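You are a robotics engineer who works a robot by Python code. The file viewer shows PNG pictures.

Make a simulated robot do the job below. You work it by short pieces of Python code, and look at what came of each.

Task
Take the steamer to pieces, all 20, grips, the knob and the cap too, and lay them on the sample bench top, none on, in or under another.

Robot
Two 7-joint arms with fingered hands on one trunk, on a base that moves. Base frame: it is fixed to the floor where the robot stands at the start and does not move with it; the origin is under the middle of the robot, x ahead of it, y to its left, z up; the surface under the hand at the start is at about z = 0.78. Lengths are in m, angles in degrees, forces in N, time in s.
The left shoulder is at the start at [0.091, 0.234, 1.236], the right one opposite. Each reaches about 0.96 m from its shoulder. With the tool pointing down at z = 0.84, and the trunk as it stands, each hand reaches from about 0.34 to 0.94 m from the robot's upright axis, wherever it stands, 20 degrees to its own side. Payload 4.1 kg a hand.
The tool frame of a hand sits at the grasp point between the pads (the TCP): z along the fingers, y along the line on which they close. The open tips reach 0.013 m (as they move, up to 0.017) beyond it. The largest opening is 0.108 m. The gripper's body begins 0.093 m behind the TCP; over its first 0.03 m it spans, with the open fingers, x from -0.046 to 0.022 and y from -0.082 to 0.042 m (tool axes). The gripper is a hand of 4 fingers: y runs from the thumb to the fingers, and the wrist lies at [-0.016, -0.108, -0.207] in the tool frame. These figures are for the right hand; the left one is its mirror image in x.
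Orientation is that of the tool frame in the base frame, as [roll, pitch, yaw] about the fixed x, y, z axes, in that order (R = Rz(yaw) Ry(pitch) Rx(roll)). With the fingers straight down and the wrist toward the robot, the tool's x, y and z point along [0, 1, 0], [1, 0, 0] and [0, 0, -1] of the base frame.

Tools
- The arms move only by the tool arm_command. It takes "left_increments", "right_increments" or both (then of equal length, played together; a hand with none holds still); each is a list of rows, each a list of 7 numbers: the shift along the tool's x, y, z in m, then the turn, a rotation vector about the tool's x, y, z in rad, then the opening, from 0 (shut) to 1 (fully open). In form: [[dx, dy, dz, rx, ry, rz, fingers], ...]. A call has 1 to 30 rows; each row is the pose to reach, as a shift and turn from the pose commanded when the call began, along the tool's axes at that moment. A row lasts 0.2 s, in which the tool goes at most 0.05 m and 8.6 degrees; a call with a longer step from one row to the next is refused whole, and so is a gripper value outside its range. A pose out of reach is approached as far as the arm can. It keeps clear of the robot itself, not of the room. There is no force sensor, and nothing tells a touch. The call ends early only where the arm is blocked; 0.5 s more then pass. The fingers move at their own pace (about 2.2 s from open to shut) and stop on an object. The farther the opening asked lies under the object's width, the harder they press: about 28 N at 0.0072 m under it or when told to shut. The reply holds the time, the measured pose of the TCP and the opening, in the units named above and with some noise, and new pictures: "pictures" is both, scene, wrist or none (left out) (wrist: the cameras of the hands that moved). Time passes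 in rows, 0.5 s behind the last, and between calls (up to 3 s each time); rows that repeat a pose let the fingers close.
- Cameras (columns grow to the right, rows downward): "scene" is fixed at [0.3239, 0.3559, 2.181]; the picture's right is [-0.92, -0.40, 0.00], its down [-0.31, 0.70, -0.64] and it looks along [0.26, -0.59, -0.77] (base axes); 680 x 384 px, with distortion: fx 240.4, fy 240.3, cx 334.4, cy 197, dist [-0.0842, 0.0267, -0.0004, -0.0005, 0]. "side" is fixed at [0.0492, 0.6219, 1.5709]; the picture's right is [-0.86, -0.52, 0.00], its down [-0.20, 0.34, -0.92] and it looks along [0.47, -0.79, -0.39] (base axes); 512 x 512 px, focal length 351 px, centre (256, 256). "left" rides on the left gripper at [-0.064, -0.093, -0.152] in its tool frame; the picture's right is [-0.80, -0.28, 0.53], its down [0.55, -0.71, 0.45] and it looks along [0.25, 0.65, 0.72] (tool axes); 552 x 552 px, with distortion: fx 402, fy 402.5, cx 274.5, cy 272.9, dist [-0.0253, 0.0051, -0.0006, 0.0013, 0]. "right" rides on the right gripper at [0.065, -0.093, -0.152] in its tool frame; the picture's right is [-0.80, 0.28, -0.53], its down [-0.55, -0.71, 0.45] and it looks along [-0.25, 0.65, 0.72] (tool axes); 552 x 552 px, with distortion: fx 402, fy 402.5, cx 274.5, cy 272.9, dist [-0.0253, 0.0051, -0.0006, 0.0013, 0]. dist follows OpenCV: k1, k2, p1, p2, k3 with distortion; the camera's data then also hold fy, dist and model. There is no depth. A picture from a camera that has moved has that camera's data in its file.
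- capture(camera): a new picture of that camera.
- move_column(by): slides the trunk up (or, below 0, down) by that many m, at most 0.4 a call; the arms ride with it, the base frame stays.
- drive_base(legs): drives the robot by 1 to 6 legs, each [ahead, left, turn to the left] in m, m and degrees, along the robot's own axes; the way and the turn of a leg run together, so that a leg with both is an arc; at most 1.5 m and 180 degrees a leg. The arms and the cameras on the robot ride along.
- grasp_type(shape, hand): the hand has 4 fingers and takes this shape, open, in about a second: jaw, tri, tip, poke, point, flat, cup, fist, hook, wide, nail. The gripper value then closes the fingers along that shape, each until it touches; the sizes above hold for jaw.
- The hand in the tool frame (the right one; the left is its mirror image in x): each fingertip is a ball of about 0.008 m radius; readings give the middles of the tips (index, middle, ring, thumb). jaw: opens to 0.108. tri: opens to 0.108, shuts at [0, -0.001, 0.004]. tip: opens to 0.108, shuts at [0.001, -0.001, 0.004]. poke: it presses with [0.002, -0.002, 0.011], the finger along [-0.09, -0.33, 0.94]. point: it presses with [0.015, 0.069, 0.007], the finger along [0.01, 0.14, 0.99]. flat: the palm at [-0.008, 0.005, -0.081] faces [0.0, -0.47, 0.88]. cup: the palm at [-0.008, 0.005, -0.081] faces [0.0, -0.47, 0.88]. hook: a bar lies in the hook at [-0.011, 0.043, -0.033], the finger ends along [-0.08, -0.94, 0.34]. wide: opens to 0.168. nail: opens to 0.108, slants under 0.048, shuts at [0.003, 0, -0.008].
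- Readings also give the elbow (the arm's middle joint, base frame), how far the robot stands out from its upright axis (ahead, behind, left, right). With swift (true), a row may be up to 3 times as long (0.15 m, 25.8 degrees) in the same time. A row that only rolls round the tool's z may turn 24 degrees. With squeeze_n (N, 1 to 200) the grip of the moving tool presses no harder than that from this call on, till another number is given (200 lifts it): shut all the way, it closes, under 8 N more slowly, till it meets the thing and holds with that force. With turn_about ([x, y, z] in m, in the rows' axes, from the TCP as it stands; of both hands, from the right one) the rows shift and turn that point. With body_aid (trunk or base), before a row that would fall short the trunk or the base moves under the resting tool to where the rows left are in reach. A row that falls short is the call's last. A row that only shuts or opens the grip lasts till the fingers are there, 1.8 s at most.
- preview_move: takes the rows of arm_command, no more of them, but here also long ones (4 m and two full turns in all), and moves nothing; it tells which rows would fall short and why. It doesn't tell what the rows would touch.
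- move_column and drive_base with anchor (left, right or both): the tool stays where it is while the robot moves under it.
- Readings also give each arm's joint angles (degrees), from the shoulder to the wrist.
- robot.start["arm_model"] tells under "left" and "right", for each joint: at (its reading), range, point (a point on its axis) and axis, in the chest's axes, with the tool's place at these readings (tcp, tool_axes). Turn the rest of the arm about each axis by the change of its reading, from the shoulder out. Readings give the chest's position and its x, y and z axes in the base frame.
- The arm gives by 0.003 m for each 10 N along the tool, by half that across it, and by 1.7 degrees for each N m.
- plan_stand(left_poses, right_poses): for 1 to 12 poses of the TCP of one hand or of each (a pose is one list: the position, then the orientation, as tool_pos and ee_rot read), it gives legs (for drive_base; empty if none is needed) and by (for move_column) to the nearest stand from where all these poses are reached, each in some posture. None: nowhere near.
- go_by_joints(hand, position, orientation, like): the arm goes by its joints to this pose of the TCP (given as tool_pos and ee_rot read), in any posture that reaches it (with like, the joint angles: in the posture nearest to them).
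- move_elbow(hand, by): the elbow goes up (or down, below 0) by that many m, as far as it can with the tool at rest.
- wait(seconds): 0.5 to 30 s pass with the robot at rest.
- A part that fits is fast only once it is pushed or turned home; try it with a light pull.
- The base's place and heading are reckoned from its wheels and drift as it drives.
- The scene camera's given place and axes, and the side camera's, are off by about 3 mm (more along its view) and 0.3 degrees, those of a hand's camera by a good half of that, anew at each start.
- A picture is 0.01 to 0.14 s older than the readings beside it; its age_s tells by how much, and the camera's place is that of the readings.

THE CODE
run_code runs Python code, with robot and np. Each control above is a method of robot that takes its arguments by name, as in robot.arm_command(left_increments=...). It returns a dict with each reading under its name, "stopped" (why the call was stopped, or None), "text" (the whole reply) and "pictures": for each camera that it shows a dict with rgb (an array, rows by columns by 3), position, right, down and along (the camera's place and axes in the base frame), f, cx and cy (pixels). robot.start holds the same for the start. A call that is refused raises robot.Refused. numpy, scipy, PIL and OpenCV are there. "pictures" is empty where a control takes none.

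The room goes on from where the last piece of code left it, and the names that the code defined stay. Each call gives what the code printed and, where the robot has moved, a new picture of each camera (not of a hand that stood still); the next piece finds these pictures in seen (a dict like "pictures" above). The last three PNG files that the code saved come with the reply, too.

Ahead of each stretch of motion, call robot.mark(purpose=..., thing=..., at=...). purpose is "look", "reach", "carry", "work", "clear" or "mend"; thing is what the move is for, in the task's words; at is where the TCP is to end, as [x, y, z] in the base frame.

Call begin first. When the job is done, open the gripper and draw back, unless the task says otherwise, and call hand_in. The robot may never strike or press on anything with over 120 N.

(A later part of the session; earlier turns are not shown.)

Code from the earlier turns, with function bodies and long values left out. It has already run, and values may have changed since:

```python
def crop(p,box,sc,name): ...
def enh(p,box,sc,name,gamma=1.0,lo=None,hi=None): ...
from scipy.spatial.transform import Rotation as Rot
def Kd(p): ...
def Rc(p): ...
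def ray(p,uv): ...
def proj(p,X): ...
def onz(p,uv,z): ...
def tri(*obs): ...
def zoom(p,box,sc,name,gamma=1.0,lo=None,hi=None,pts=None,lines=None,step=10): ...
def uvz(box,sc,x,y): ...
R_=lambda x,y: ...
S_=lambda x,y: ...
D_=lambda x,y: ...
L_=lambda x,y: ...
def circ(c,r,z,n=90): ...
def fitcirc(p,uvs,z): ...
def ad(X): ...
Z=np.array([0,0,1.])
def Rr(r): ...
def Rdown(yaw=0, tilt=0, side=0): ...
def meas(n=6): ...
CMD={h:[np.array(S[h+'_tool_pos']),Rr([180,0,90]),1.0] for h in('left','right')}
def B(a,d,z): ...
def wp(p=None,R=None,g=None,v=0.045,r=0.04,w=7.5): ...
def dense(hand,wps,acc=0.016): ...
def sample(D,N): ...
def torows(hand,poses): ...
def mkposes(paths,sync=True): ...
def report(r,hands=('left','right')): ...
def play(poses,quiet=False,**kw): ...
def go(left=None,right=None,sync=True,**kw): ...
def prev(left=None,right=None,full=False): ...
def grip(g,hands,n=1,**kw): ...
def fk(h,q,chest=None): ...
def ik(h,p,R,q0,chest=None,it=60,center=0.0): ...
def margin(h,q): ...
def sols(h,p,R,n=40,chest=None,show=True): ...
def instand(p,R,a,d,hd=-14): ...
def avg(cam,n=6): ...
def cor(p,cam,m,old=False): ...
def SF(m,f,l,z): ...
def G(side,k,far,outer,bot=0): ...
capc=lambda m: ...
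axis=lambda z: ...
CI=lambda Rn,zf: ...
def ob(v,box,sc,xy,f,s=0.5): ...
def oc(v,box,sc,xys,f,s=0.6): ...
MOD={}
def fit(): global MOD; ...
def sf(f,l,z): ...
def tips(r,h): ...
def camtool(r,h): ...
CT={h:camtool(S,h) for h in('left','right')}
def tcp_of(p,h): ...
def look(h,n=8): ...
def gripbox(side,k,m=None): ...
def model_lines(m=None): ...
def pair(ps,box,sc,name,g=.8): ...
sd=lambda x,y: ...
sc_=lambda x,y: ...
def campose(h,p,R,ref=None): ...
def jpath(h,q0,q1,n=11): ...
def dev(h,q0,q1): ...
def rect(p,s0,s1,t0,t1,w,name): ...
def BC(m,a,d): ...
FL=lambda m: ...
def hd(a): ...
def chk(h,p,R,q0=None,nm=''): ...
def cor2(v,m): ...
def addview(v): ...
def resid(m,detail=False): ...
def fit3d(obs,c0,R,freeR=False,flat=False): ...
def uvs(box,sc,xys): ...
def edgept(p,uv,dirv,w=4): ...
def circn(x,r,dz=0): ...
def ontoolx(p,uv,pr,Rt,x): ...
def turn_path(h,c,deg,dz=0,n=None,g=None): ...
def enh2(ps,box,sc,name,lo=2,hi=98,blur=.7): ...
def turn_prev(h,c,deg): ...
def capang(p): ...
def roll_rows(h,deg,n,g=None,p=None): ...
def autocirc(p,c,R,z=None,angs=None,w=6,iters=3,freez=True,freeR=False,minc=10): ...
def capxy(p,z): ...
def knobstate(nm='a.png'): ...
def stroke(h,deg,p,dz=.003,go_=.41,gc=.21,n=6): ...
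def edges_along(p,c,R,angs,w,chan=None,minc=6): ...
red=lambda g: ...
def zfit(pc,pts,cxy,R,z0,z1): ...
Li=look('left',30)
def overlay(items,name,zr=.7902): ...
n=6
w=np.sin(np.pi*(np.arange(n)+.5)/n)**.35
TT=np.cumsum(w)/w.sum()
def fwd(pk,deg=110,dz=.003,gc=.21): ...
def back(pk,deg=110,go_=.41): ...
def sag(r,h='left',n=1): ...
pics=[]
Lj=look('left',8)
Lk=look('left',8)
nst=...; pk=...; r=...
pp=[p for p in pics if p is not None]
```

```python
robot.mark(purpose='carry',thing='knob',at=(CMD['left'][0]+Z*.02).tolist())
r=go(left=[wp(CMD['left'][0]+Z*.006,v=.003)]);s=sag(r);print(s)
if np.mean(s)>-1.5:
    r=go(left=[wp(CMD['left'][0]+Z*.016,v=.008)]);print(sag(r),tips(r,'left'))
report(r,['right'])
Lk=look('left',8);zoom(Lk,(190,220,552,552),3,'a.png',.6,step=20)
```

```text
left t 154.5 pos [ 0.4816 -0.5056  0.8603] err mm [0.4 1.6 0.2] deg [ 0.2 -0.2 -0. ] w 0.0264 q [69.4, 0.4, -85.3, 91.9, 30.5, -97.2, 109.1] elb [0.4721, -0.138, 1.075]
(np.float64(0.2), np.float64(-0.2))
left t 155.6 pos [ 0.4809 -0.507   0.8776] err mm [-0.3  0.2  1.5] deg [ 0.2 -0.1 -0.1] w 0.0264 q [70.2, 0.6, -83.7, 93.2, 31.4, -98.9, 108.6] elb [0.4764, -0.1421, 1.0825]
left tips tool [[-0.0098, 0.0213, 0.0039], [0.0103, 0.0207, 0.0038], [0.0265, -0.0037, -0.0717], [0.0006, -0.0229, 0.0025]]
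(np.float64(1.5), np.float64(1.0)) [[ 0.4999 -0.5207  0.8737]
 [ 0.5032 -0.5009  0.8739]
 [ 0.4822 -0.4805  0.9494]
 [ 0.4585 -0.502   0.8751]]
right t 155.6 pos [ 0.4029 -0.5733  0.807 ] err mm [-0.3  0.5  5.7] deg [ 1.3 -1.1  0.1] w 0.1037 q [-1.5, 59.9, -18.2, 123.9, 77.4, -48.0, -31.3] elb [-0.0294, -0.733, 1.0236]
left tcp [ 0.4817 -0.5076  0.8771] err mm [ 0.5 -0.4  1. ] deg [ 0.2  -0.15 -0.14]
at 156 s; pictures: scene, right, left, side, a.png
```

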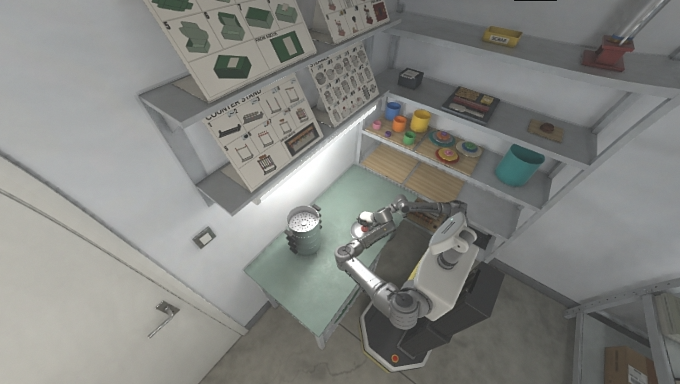

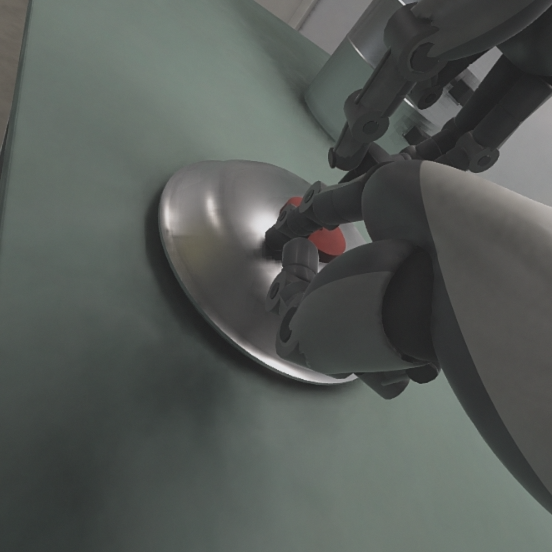

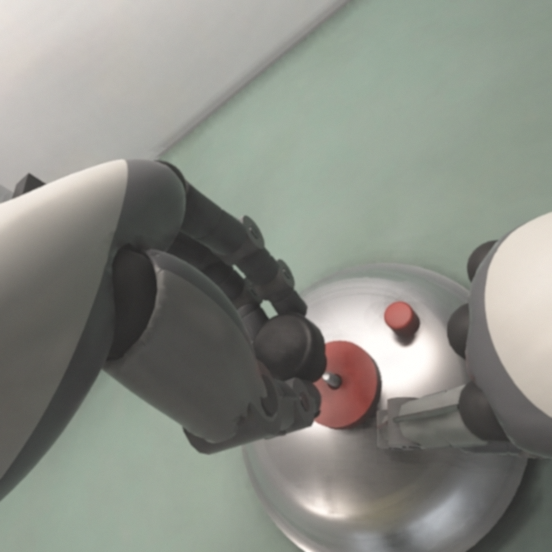

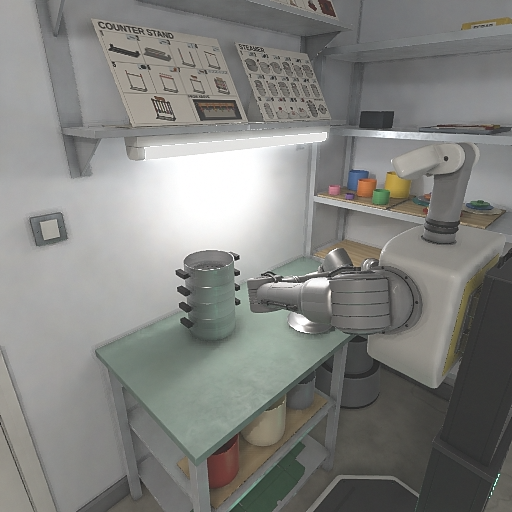

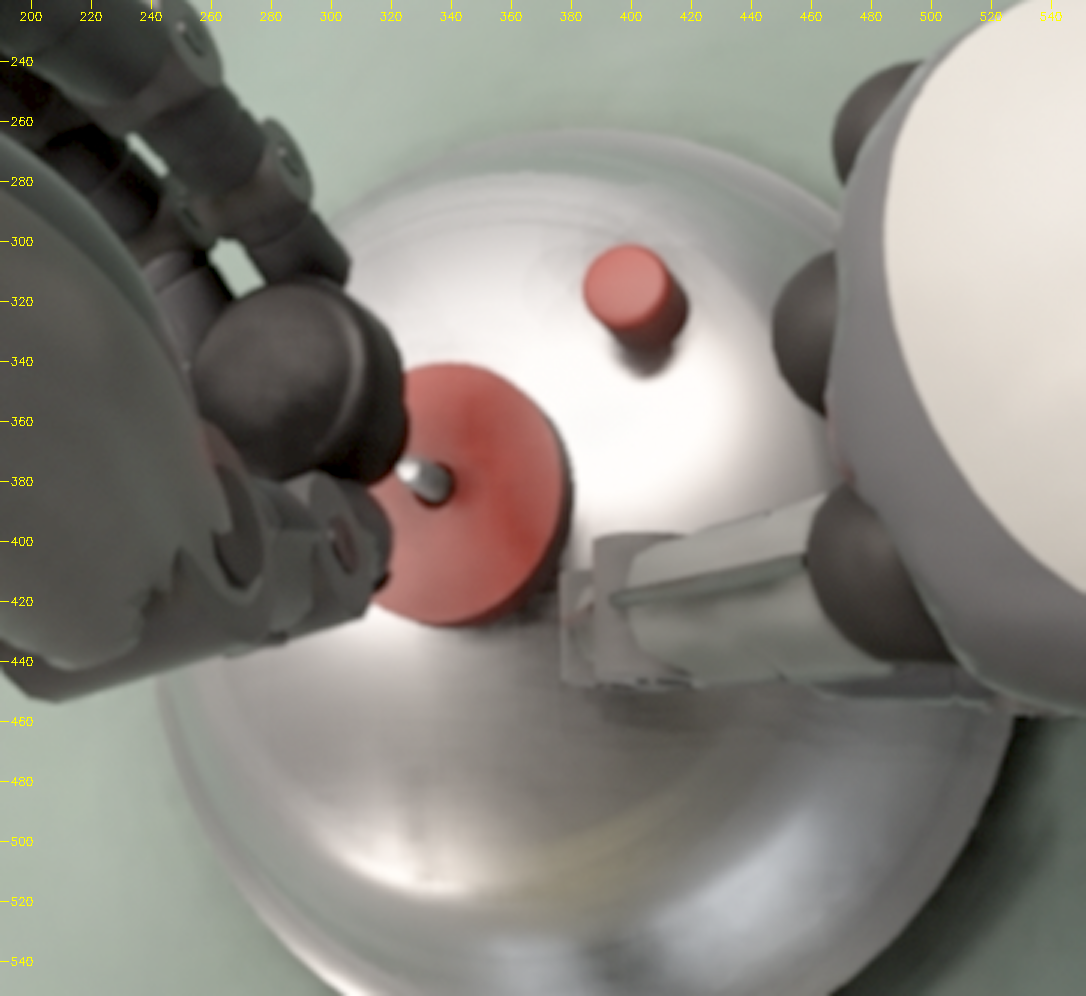

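```python
ZT=.7797
pK=B(.525,.27,ZT+.0220)
robot.mark(purpose='carry',thing='knob',at=pK.tolist())
r=go(left=[wp(pK+Z*.07+(CMD['left'][0]-pK)*[.15,.15,0],Rdown(-40),v=.035,r=.04),wp(pK+Z*.008,v=.02,r=0),wp(pK,v=.003)])
print(sag(r),tips(r,'left'))
Lk=look('left',6);Rk=look('right',6);zoom(Lk,(220,280,400,460),5,'a.png',.6,step=20)
print(proj(cor(Rk,'right',MOD),pK));D=avg('side');print(proj(cor(D,'side',MOD),pK));zoom(cor(D,'side',MOD),(240,280,320,345),12,'b.png',.8,pts=[B(.525,.27,ZT)])
```

```text
left t 158.5 pos [ 0.6134 -0.3847  0.8041] err mm [1.3 0.  2.4] deg [0.2 0.1 0.1] w 0.0264 q [64.2, 27.1, -89.2, 97.6, 26.9, -59.8, 78.6] elb [0.5301, 0.0311, 1.0845]
left tips tool [[-0.0098, 0.0213, 0.0039], [0.0092, 0.0219, 0.0039], [0.0265, -0.0037, -0.0717], [0.0006, -0.0229, 0.0025]]
(np.float64(2.4), np.float64(1.0)) [[ 0.6234 -0.4059  0.8001]
 [ 0.6361 -0.3917  0.8001]
 [ 0.6277 -0.3623  0.8759]
 [ 0.5962 -0.3695  0.8017]]
left tcp [ 0.6121 -0.385   0.8027] err mm [-0.  -0.3  1. ] deg [0.17 0.13 0.01]
right tcp [ 0.4038 -0.5721  0.8064] err mm [0.6 1.7 5. ] deg [ 1.34 -1.04  0.07]
[[323.4914 154.2043]]
[[265.9649 322.2931]]
at 159 s; pictures: scene, left, side, a.png, b.png
```

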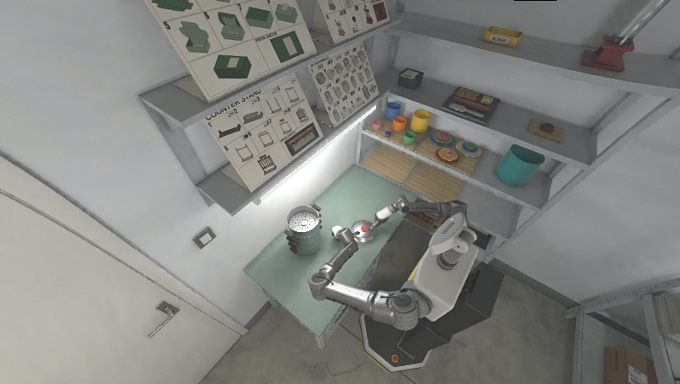

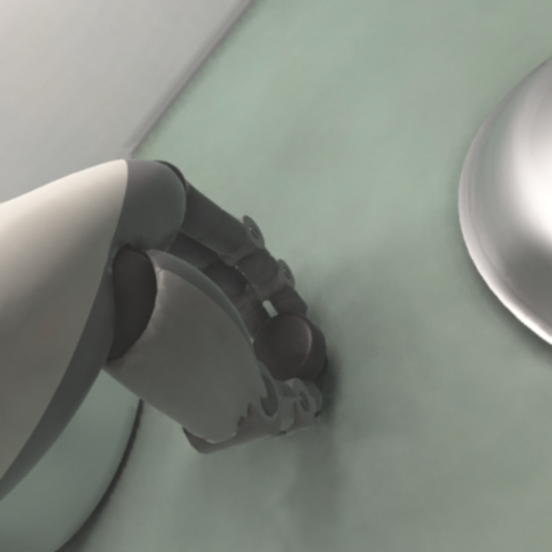

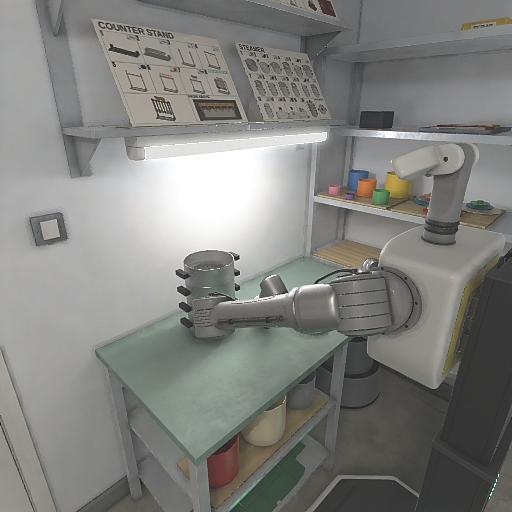

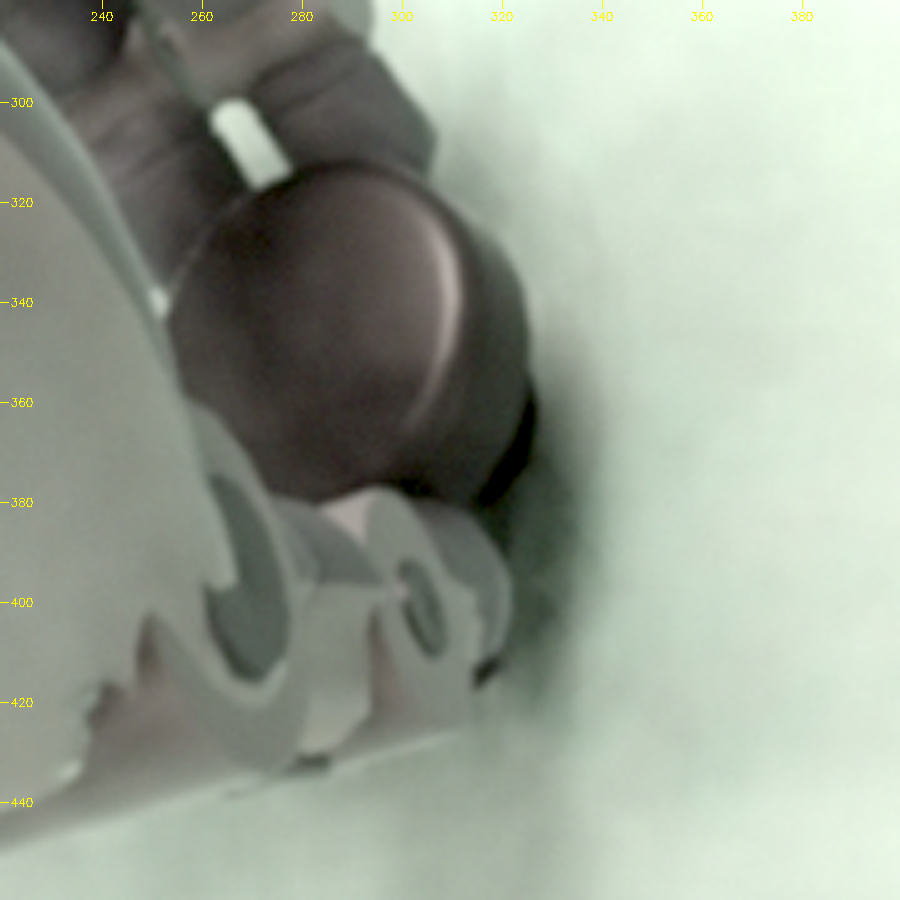

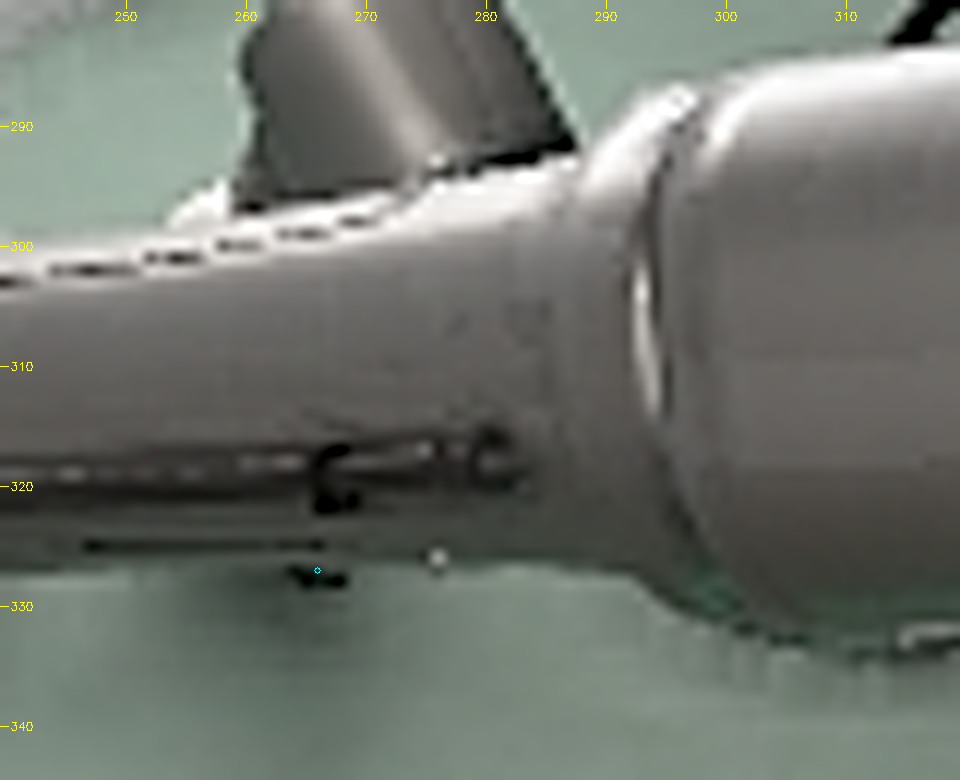

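```python
LC=np.array([.4820,-.5068,0])
robot.mark(purpose='clear',thing='knob',at=(pK+Z*.06).tolist())
r=grip(.42,'left',quiet=True)
robot.mark(purpose='reach',thing='collar',at=(LC+Z*.826).tolist())
r=go(left=[wp(pK+Z*.07,g=.5,v=.025,r=.025),wp(LC+Z*.875,g=.6,v=.04,r=.02),wp(LC+Z*.852,g=.6,v=.015)])
print(tips(r,'left'))
Lk=look('left',8);pc=cor(Lk,'left',MOD)
c,n,k=autocirc(pc,[*LC[:2],.7902],.0909,w=8);print(c,n,k)
c2,n,k=autocirc(pc,[*LC[:2],.8232],.024,w=5,freez=False);print(c2,n,k);print(capxy(pc,.823))
zoom(pc,(240,280,440,460),5,'a.png',.6,step=20,lines=[circ(c2,.024,.8232),circ(c2,.024,.8162)])
D=avg('side');zoom(D,(240,290,320,345),12,'b.png',.8)
```

```text
left t 162.7 pos [ 0.4823 -0.5073  0.8526] err mm [ 0.3 -0.5  0.6] deg [0.2 0.1 0.1] w 0.0643 q [70.4, 8.6, -89.0, 97.7, 29.2, -76.1, 88.5] elb [0.5071, -0.0973, 1.0946]
left tips tool [[-0.0106, 0.0401, 0.0044], [0.0104, 0.0402, 0.0053], [0.027, -0.0072, -0.0599], [0.0041, -0.0401, 0.003]]
[[ 0.5063 -0.5411  0.848 ]
 [ 0.5198 -0.5251  0.8472]
 [ 0.4942 -0.4822  0.9126]
 [ 0.4542 -0.4784  0.8497]]
left tcp [ 0.4824 -0.5083  0.8526] err mm [ 0.4 -1.5  0.6] deg [0.27 0.17 0.06]
[ 0.4796 -0.5094  0.7912  0.0909] 34 29
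[ 0.4798 -0.5093  0.8232  0.024 ] 80 75
[(array([ 0.4859, -0.5617,  0.823 ]), 552), (array([ 0.4779, -0.5083,  0.823 ]), 5761)]
at 163 s; pictures: scene, right, left, side, a.png, b.png
```

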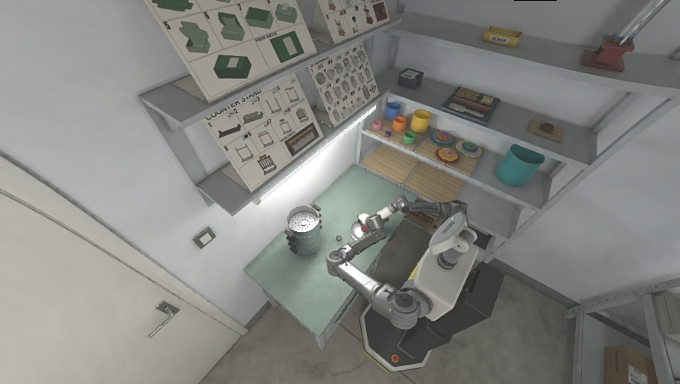

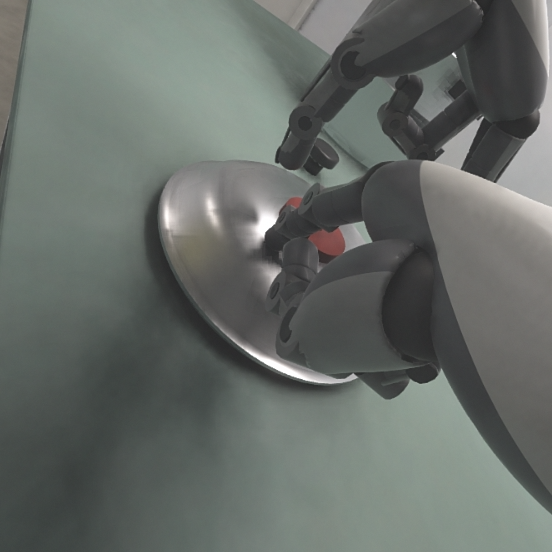

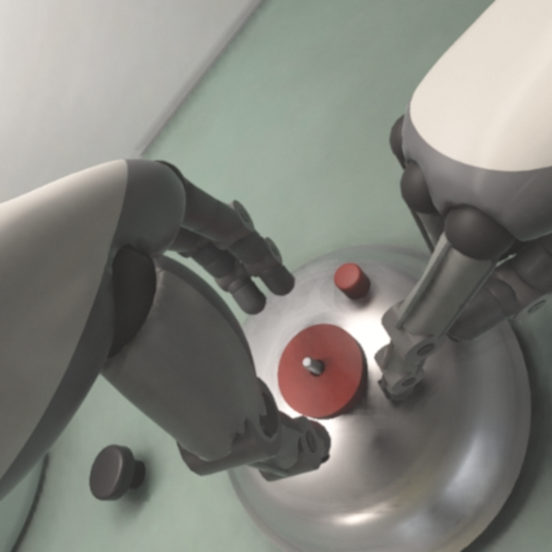

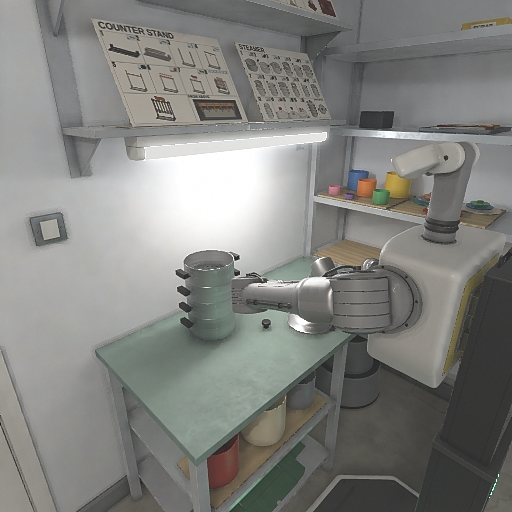

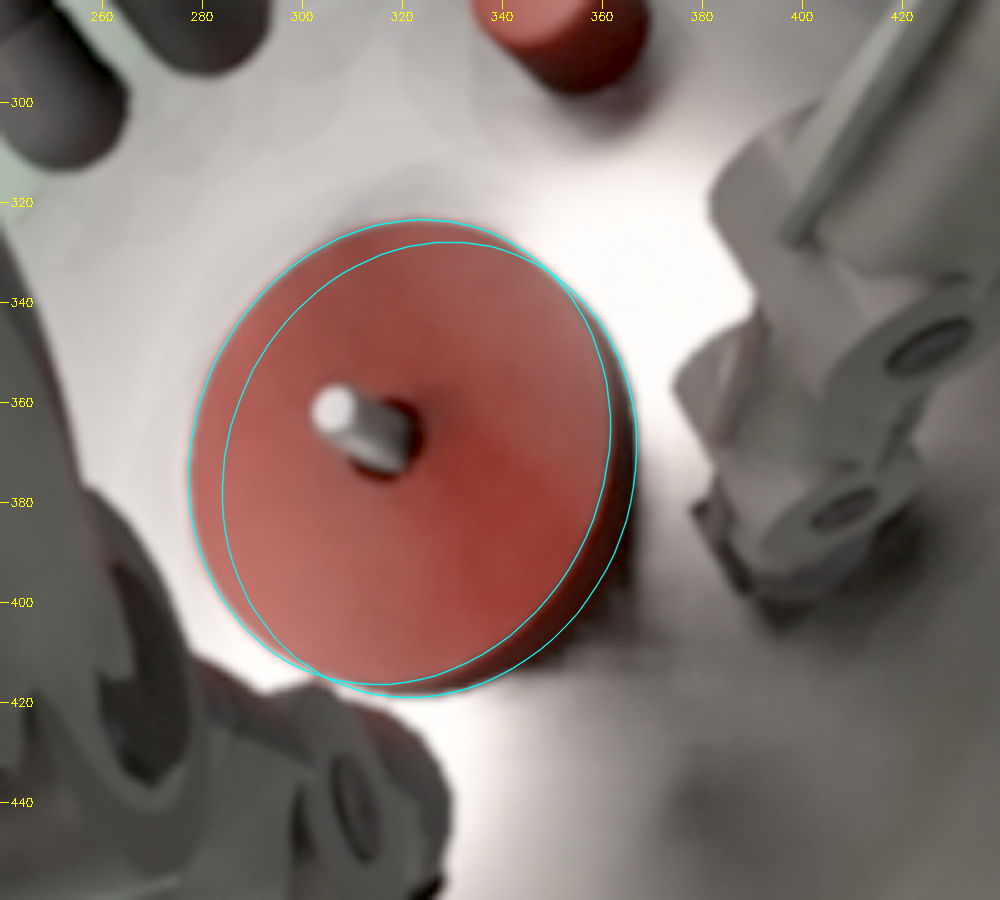

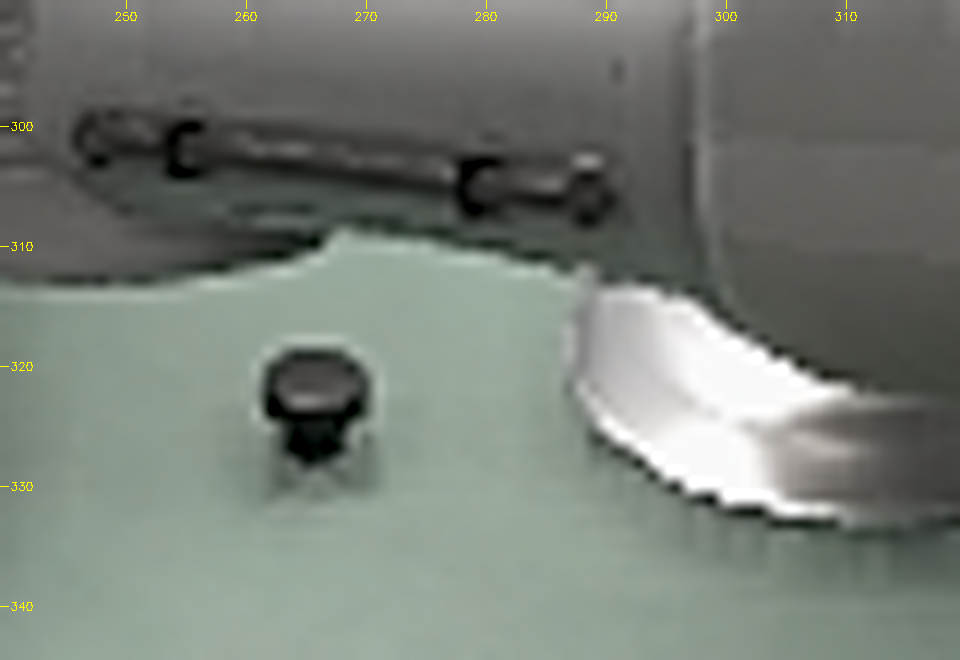

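```python
pc_=np.array([.4786,-.5090,.8250])
r=go(left=[wp(pc_+Z*.006,v=.012,r=0),wp(pc_,v=.003)]);print(sag(r),tips(r,'left'))
r=grip(.25,'left',squeeze_n=9);print(sag(r),tips(r,'left'))
robot.mark(purpose='carry',thing='collar',at=(pc_+Z*.022).tolist())
r=go(left=[wp(pc_+Z*.022,v=.005)]);print(sag(r),tips(r,'left'))
Lk=look('left',6);zoom(Lk,(220,270,420,460),5,'a.png',.6,step=20)
```

```text
left t 163.9 pos [ 0.4787 -0.5081  0.8286] err mm [0.1 0.9 3.6] deg [-0.1 -0.2 -0.1] w 0.0644 q [69.1, 7.4, -91.0, 95.3, 27.0, -74.3, 89.5] elb [0.4965, -0.1005, 1.0825]
left tips tool [[-0.0086, 0.0389, 0.0045], [0.0105, 0.0393, 0.0045], [0.027, -0.0072, -0.0599], [0.0037, -0.041, 0.0032]]
(np.float64(3.6), np.float64(3.7)) [[ 0.5029 -0.5397  0.8242]
 [ 0.5155 -0.5254  0.8243]
 [ 0.4904 -0.4828  0.8885]
 [ 0.4497 -0.4789  0.8253]]
left t 164.6 pos [ 0.4789 -0.5082  0.8291] err mm [0.3 0.8 4.1] deg [ 0.  -0.1  0.1] w 0.0454 q [69.1, 7.5, -90.9, 95.3, 27.2, -74.2, 89.4] elb [0.4972, -0.1015, 1.0793]
left tips tool [[-0.0097, 0.0288, 0.0049], [0.0099, 0.0283, 0.0043], [0.027, -0.0072, -0.0599], [0.0027, -0.0321, 0.0033]]
(np.float64(4.1), np.float64(4.3)) [[ 0.4948 -0.5341  0.8242]
 [ 0.507  -0.5188  0.8249]
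 [ 0.4905 -0.4829  0.889 ]
 [ 0.456  -0.4855  0.8257]]
left t 166.1 pos [ 0.4797 -0.5086  0.8475] err mm [1.1 0.4 0.5] deg [0.2 0.1 0.1] w 0.0271 q [70.3, 8.0, -89.3, 97.2, 28.9, -76.1, 88.8] elb [0.5036, -0.1022, 1.0874]
left tips tool [[-0.0081, 0.018, 0.003], [0.0106, 0.0176, 0.0028], [0.0277, -0.0085, -0.0635], [-0.0003, -0.0186, 0.0022]]
(np.float64(0.5), np.float64(-0.1)) [[ 0.4883 -0.5263  0.8444]
 [ 0.5    -0.5117  0.8447]
 [ 0.491  -0.4821  0.9111]
 [ 0.4652 -0.4969  0.8454]]
left tcp [ 0.4787 -0.5103  0.8469] err mm [ 0.1 -1.3 -0.1] deg [0.21 0.18 0.22]
at 166 s; pictures: scene, left, side, a.png
```

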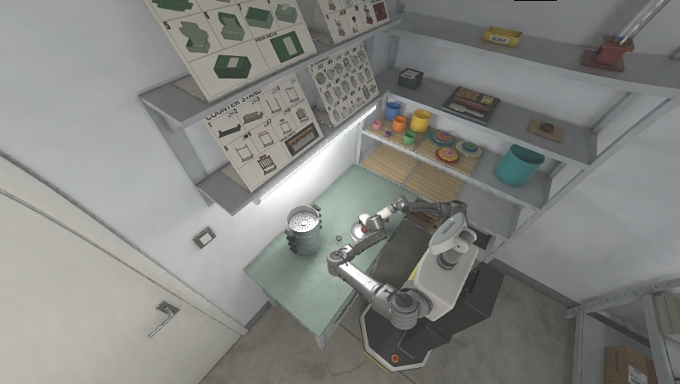

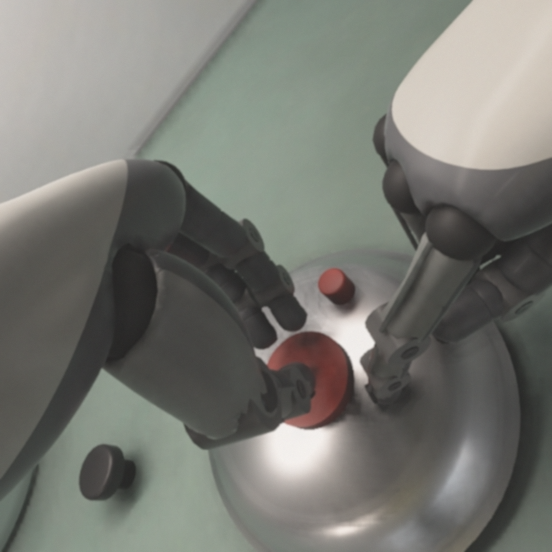

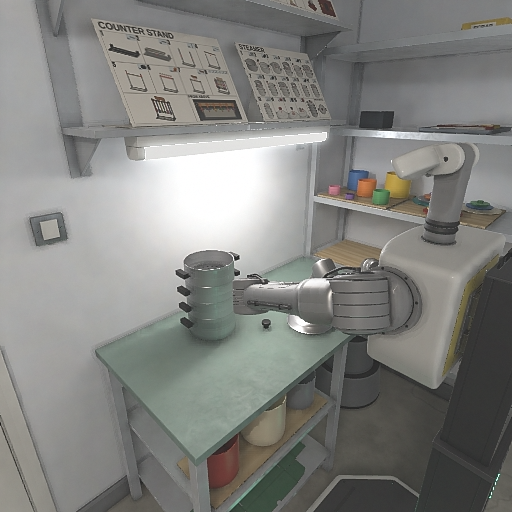

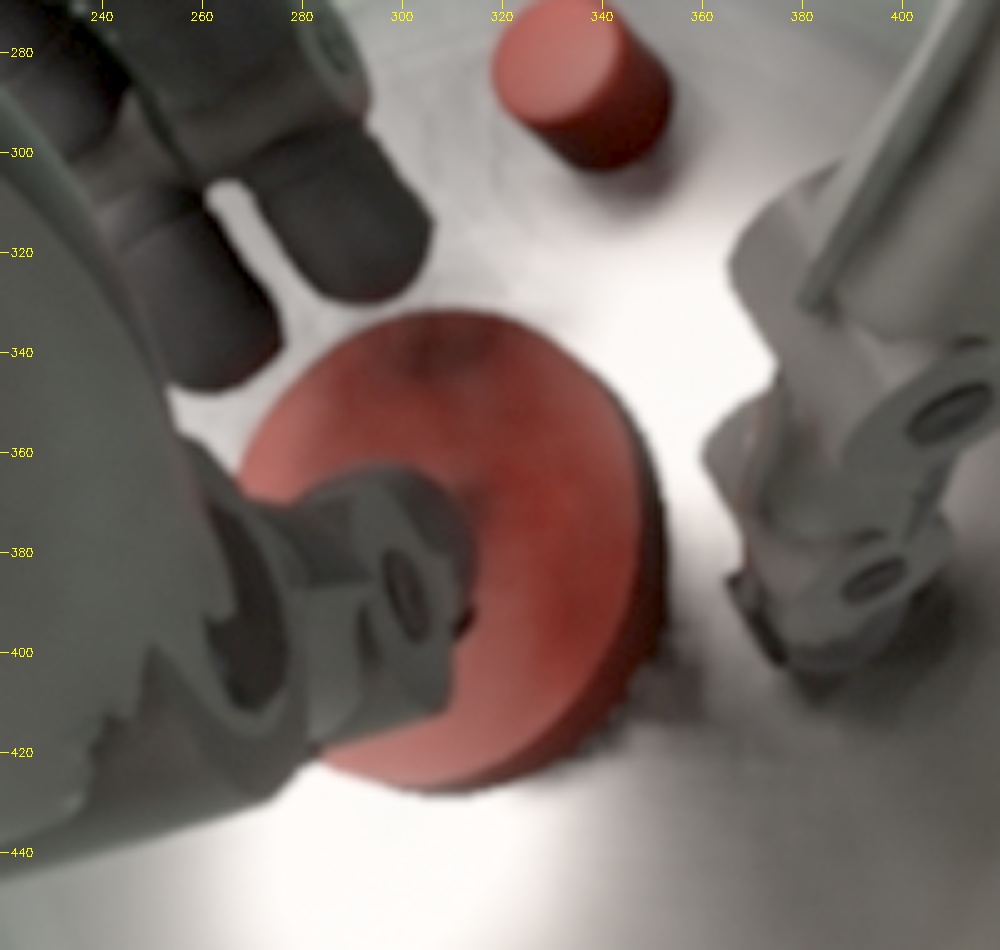

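```python
robot.mark(purpose='mend',thing='collar',at=(pc_).tolist())
r=robot.grasp_type(shape='nail',hand='left');CMD['left'][2]=1.0;print(r['left_fingertips'],r['left_width'])
r=grip(.50,'left');print(tips(r,'left'))
Lk=look('left',6);Rk=look('right',6);zoom(Lk,(200,220,420,480),4,'a.png',.6,step=20);zoom(Rk,(240,60,480,280),4.5,'b.png',.6,step=20)
```

```text
[[-0.0011, 0.0607, 0.0026], [0.0104, -0.005, -0.0483], [0.0261, -0.0083, -0.0595], [0.0072, -0.0589, 0.0022]] 0.1007
left t 168.9 pos [ 0.48   -0.5085  0.8475] err mm [1.4 0.5 0.5] deg [0.2 0.1 0.1] w 0.0545 q [70.3, 8.0, -89.3, 97.2, 28.9, -76.1, 88.8] elb [0.5018, -0.0986, 1.0905]
left tips tool [[0.0004, 0.0321, -0.0034], [0.0098, -0.0039, -0.052], [0.027, -0.0072, -0.0611], [0.0023, -0.0344, -0.005]]
[[ 0.5049 -0.5288  0.8508]
 [ 0.4834 -0.4987  0.8995]
 [ 0.4919 -0.4834  0.9087]
 [ 0.4551 -0.4847  0.8526]]
left tcp [ 0.479  -0.5101  0.8469] err mm [ 0.4 -1.1 -0.1] deg [0.2  0.19 0.24]
right tcp [ 0.4037 -0.5706  0.8069] err mm [0.5 3.2 5.6] deg [ 1.23 -0.89  0.41]
at 169 s; pictures: scene, right, left, side, a.png, b.png
```

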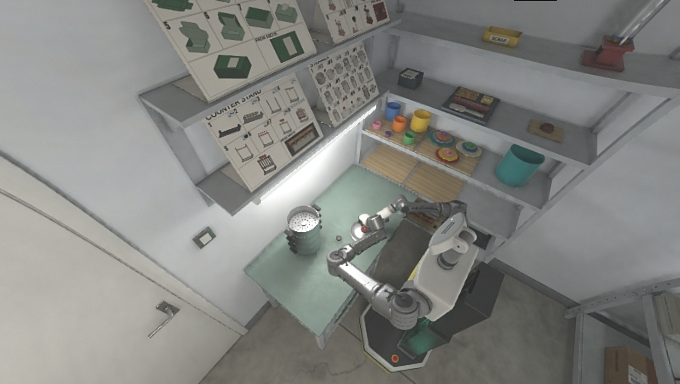

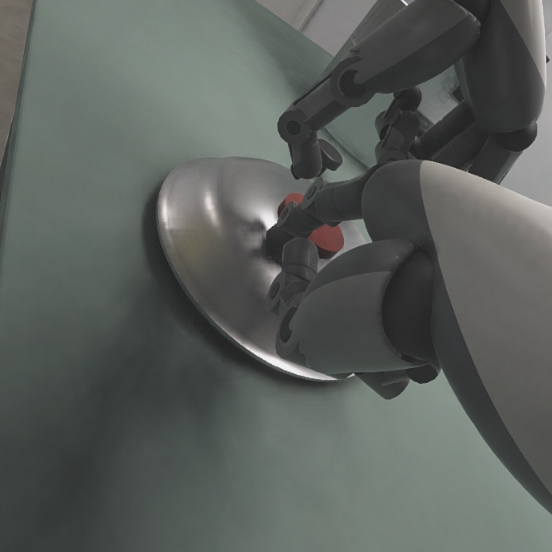

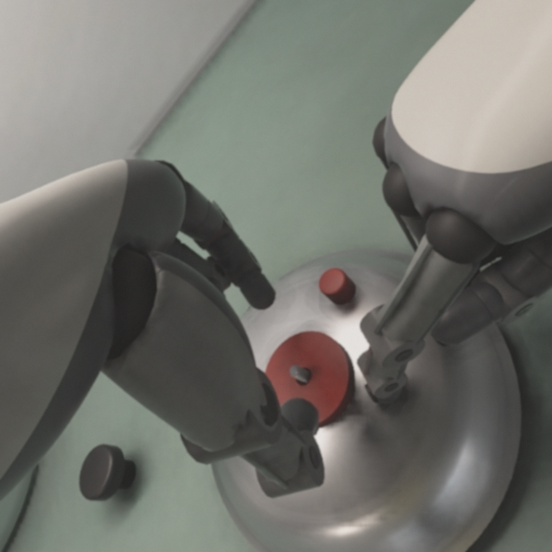

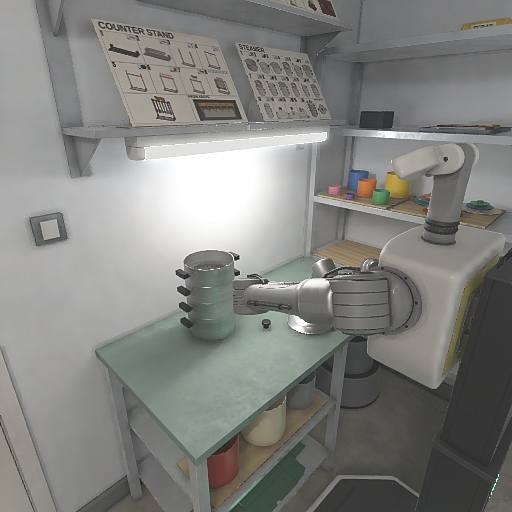

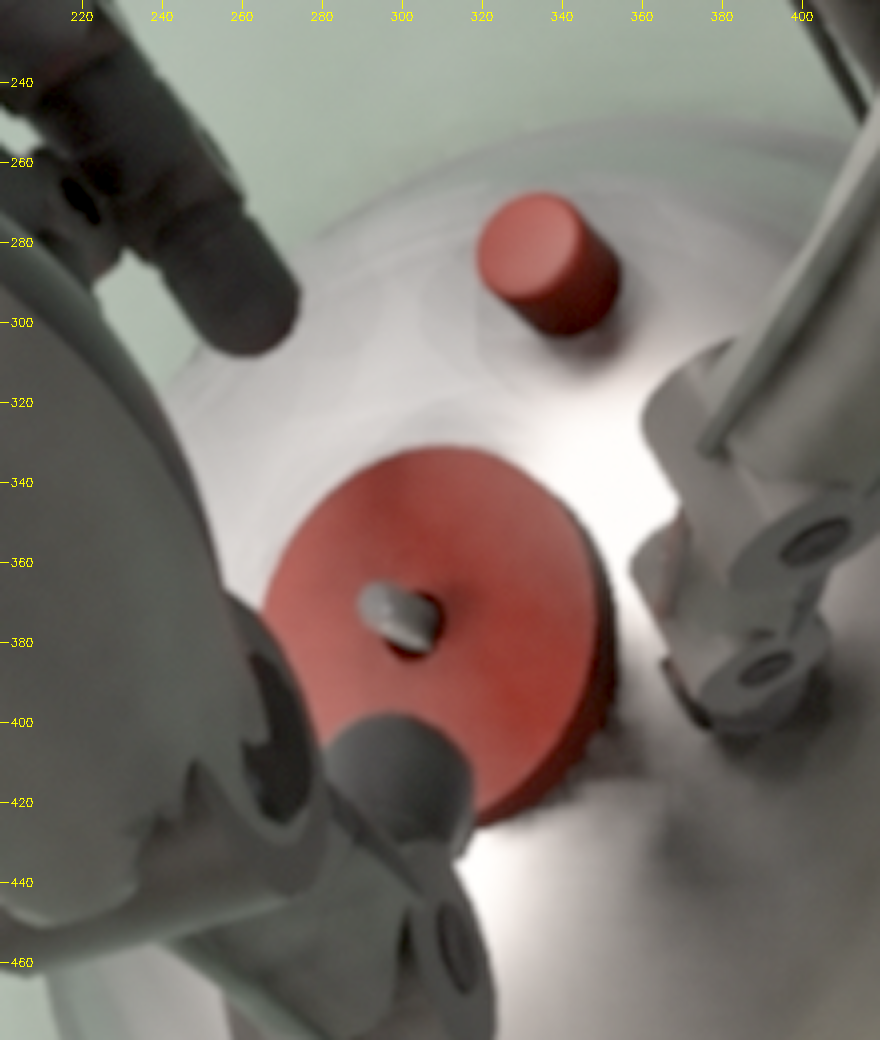

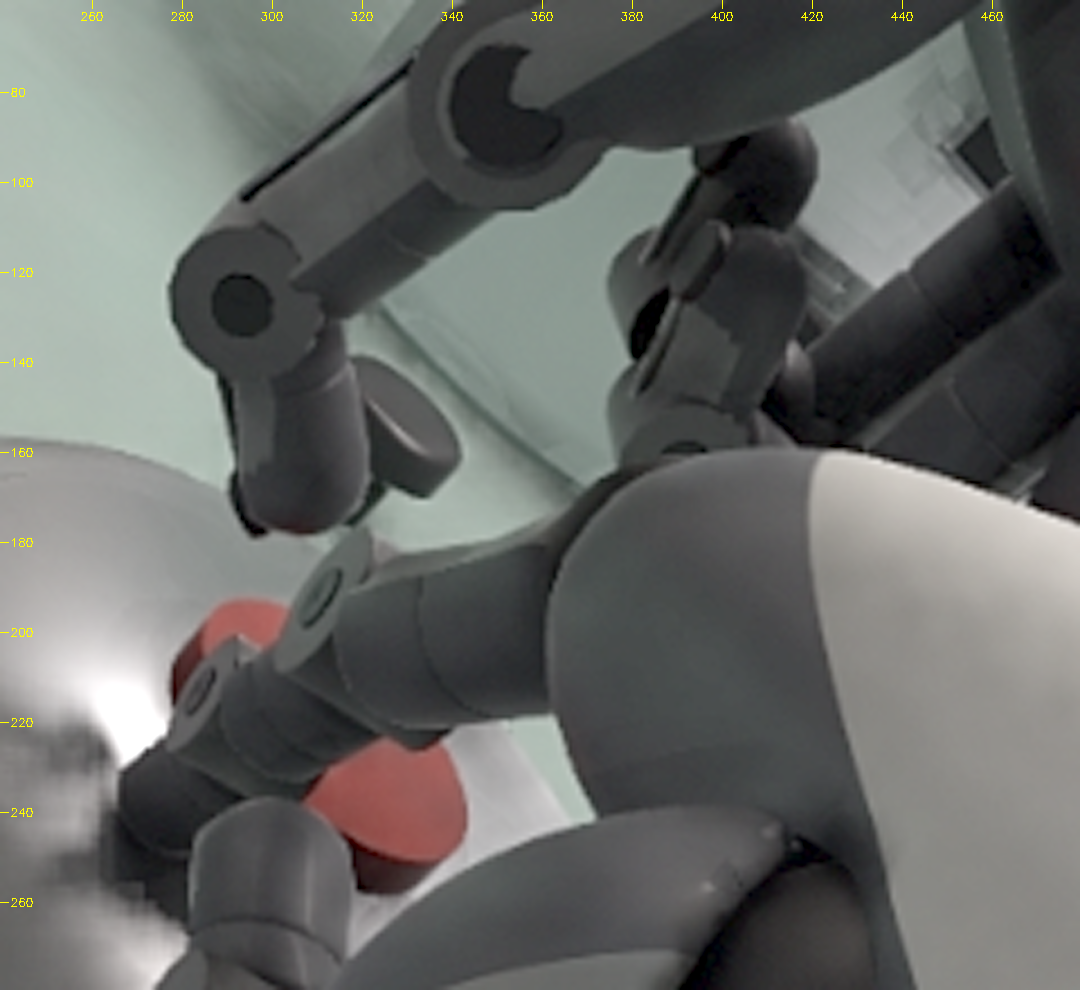

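```python
robot.mark(purpose='clear',thing='lid',at=(CMD['right'][0]+Z*.04).tolist())
r=go(right=[wp(CMD['right'][0]+Z*.016,v=.008,r=.006),wp(CMD['right'][0]+Z*.055-hd(45)*.03,v=.025)]);report(r,['left'])
Lk=look('left',8);pc=cor(Lk,'left',MOD)
c,n,k=autocirc(pc,[*LC[:2],.7902],.0909,w=8);print(c,n,k)
ca=np.degrees(np.arctan2(*(np.array(pc['position'])[:2]-c[:2])[::-1]))
c2,n,k=autocirc(pc,[*c[:2],.8232],.024,w=5,freez=False,angs=ca+np.arange(70,250,4));print(c2,n,k);print(capxy(pc,.823))
T=tips(r,'left');print(T,(T[0]+T[3])/2)
zoom(pc,(220,260,420,460),5,'a.png',.6,step=20,lines=[circ(c2,.024,.8232),circ(c2,.024,.8162)],pts=T[[0,3]])
```

```text
right t 170.7 pos [ 0.3823 -0.5953  0.8564] err mm [ 0.3 -0.3  0.1] deg [ 0.2 -0.1 -0.1] w 0.1037 q [-4.8, 67.4, -11.1, 129.0, 83.5, -49.2, -29.1] elb [-0.0493, -0.7551, 1.0671]
left t 170.7 pos [ 0.4798 -0.5083  0.8467] err mm [ 1.2  0.7 -0.3] deg [0.3 0.2 0.1] w 0.0538 q [70.3, 8.1, -89.2, 97.4, 28.9, -76.1, 88.8] elb [0.5018, -0.0986, 1.0905]
left tcp [ 0.4786 -0.5101  0.8453] err mm [ 0.  -1.1 -1.7] deg [0.29 0.18 0.09]
[ 0.477  -0.5058  0.7897  0.0909] 34 30
[ 0.4765 -0.505   0.8232  0.024 ] 41 35
[(array([ 0.4847, -0.5572,  0.823 ]), 570), (array([ 0.4741, -0.5076,  0.823 ]), 5009)]
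left tips tool [[0.0001, 0.0347, -0.004], [0.01, -0.0041, -0.051], [0.0268, -0.0068, -0.0601], [0.0029, -0.035, -0.0064]]
[[ 0.5065 -0.5305  0.8505]
 [ 0.4832 -0.4982  0.8977]
 [ 0.4919 -0.4837  0.9069]
 [ 0.4548 -0.4837  0.8533]] [ 0.4807 -0.5071  0.8519]
at 171 s; pictures: scene, right, side, a.png
```

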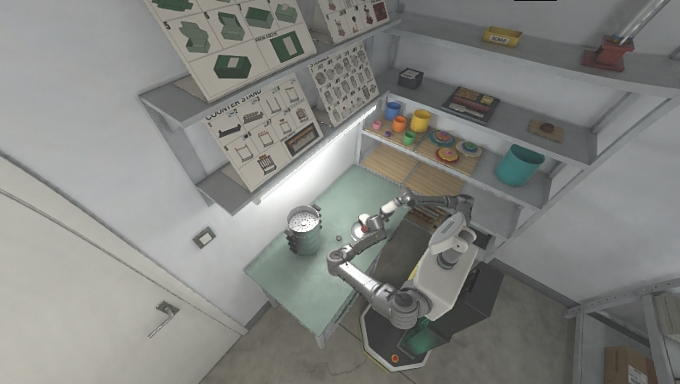

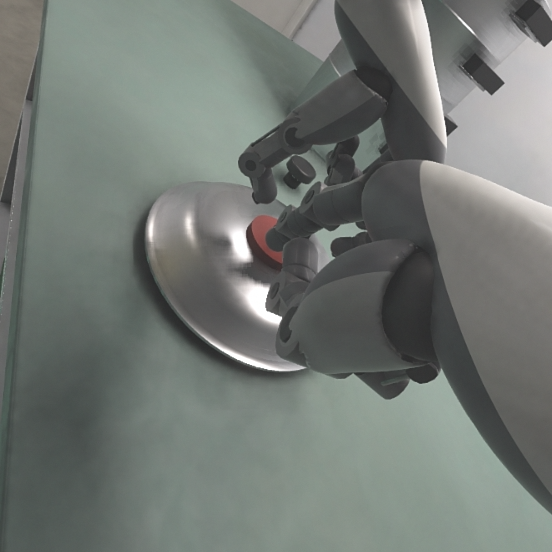

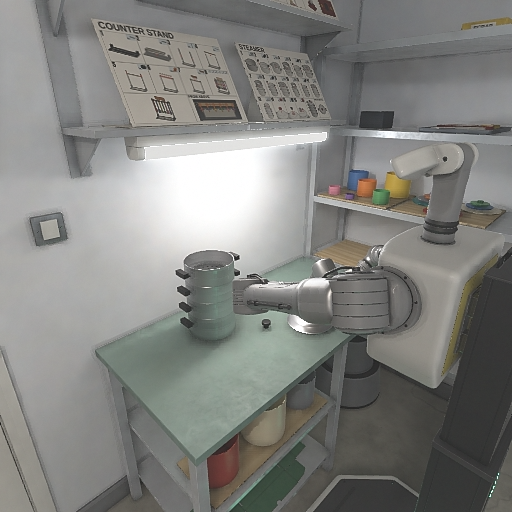

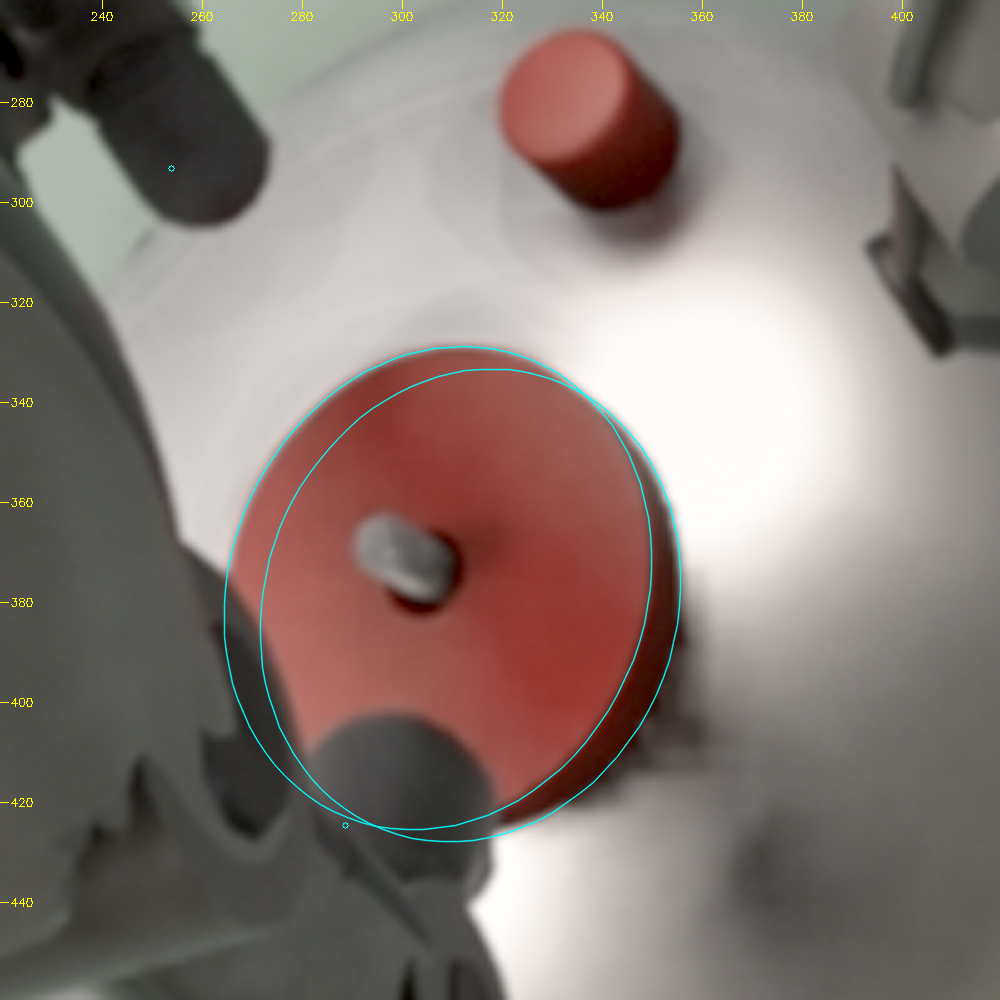

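```python
def toolcam(h,corr=True):
    q=campose(h,np.zeros(3),Rot.identity());return cor(q,h,MOD) if corr else q
TIPOBS=[((.0002,.0334,-.0037),(259.5,290.5)),((.0026,-.0347,-.0057),(298.5,422)),((-.0096,.0395,.0044),(280,280.5)),((.0104,.0398,.005),(251.5,299.5)),((-.0085,.018,.003),(291.5,315)),((.0103,.0176,.003),(261.5,333.5)),((-.009,.0374,.004),(281,284.5)),((.0099,.0373,.004),(252,303.5))]
for cr in(False,True):
    q=toolcam('left',cr);print(cr,np.round([np.array(uv)-proj(q,X)[0] for X,uv in TIPOBS],1).tolist())
t_,R_t=tcp_of(Lk,'left');print('collar rel TCP',c2[:3]-t_,'in tool',R_t.inv().apply(c2[:3]-t_))
print(CT['left'][1].as_matrix().T)
```

```text
False [[0.6, -7.1], [3.0, -4.2], [0.8, -4.8], [1.4, -5.9], [2.9, -2.1], [2.8, -3.7], [1.9, -4.0], [1.1, -4.2]]
True [[0.2, -3.4], [2.9, 0.7], [0.5, -1.2], [1.1, -2.3], [2.6, 1.8], [2.5, 0.1], [1.6, -0.4], [0.8, -0.6]]
collar rel TCP [-0.0022  0.0051 -0.0221] in tool [ 0.0025 -0.0048  0.0221]
[[-0.7978 -0.2824  0.5327]
 [ 0.549  -0.7054  0.4483]
 [ 0.2491  0.6501  0.7178]]
at 171 s; pictures: none, as the robot has not moved
```

```python
pn=CMD['left'][0]+[-.0017,.0035,0];pn[2]=.8175
robot.mark(purpose='reach',thing='collar',at=pn.tolist())
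r=go(left=[wp(pn+Z*.012,Rdown(-40,1.7),v=.01,r=.003),wp(pn,v=.004)]);print(sag(r),tips(r,'left'))
Ra=look('right',4)
r=grip(0,'left',squeeze_n=5);print(sag(r),tips(r,'left'))
Rb=look('right',4);La=look('left',4)
pair([Ra,Rb],(215,150,375,300),4.4,'a.png',.55);zoom(La,(220,260,400,460),5,'b.png',.6,step=20)
```

```text
left t 172.3 pos [ 0.4768 -0.5055  0.821 ] err mm [-0.1  0.   3.5] deg [0.4 0.3 0.1] w 0.0535 q [67.8, 7.8, -92.0, 95.8, 24.4, -74.1, 90.5] elb [0.4948, -0.0956, 1.0758]
left tips tool [[0.0001, 0.0347, -0.004], [0.01, -0.0041, -0.051], [0.0268, -0.0068, -0.0601], [0.0019, -0.0347, -0.0061]]
(np.float64(3.5), np.float64(1.9)) [[ 0.5034 -0.5276  0.8257]
 [ 0.4792 -0.4946  0.8719]
 [ 0.4877 -0.4799  0.881 ]
 [ 0.4513 -0.4817  0.8264]]
right tcp [ 0.382  -0.5937  0.8557] err mm [-0.   1.2 -0.6] deg [ 0.23  0.09 -0.01]
left t 173.6 pos [ 0.4785 -0.5047  0.8187] err mm [1.6 0.8 1.2] deg [0.3 0.2 0.2] w 0.0449 q [67.7, 7.7, -92.2, 95.7, 24.1, -74.0, 90.6] elb [0.4954, -0.0936, 1.0721]
left tips tool [[-0.001, 0.0285, -0.0074], [0.0102, -0.004, -0.0567], [0.0272, -0.0073, -0.0641], [0.0017, -0.0315, -0.0085]]
(np.float64(1.2), np.float64(1.3)) [[ 0.4996 -0.5236  0.8267]
 [ 0.4809 -0.4936  0.8753]
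 [ 0.4891 -0.4783  0.8827]
 [ 0.4552 -0.4831  0.8265]]
right tcp [ 0.3822 -0.594   0.8554] err mm [ 0.2  1.  -0.9] deg [ 0.25  0.11 -0.02]
left tcp [ 0.478  -0.5053  0.8188] err mm [1.1 0.2 1.3] deg [0.33 0.26 0.06]
at 174 s; pictures: scene, left, side, a.png, b.png
```

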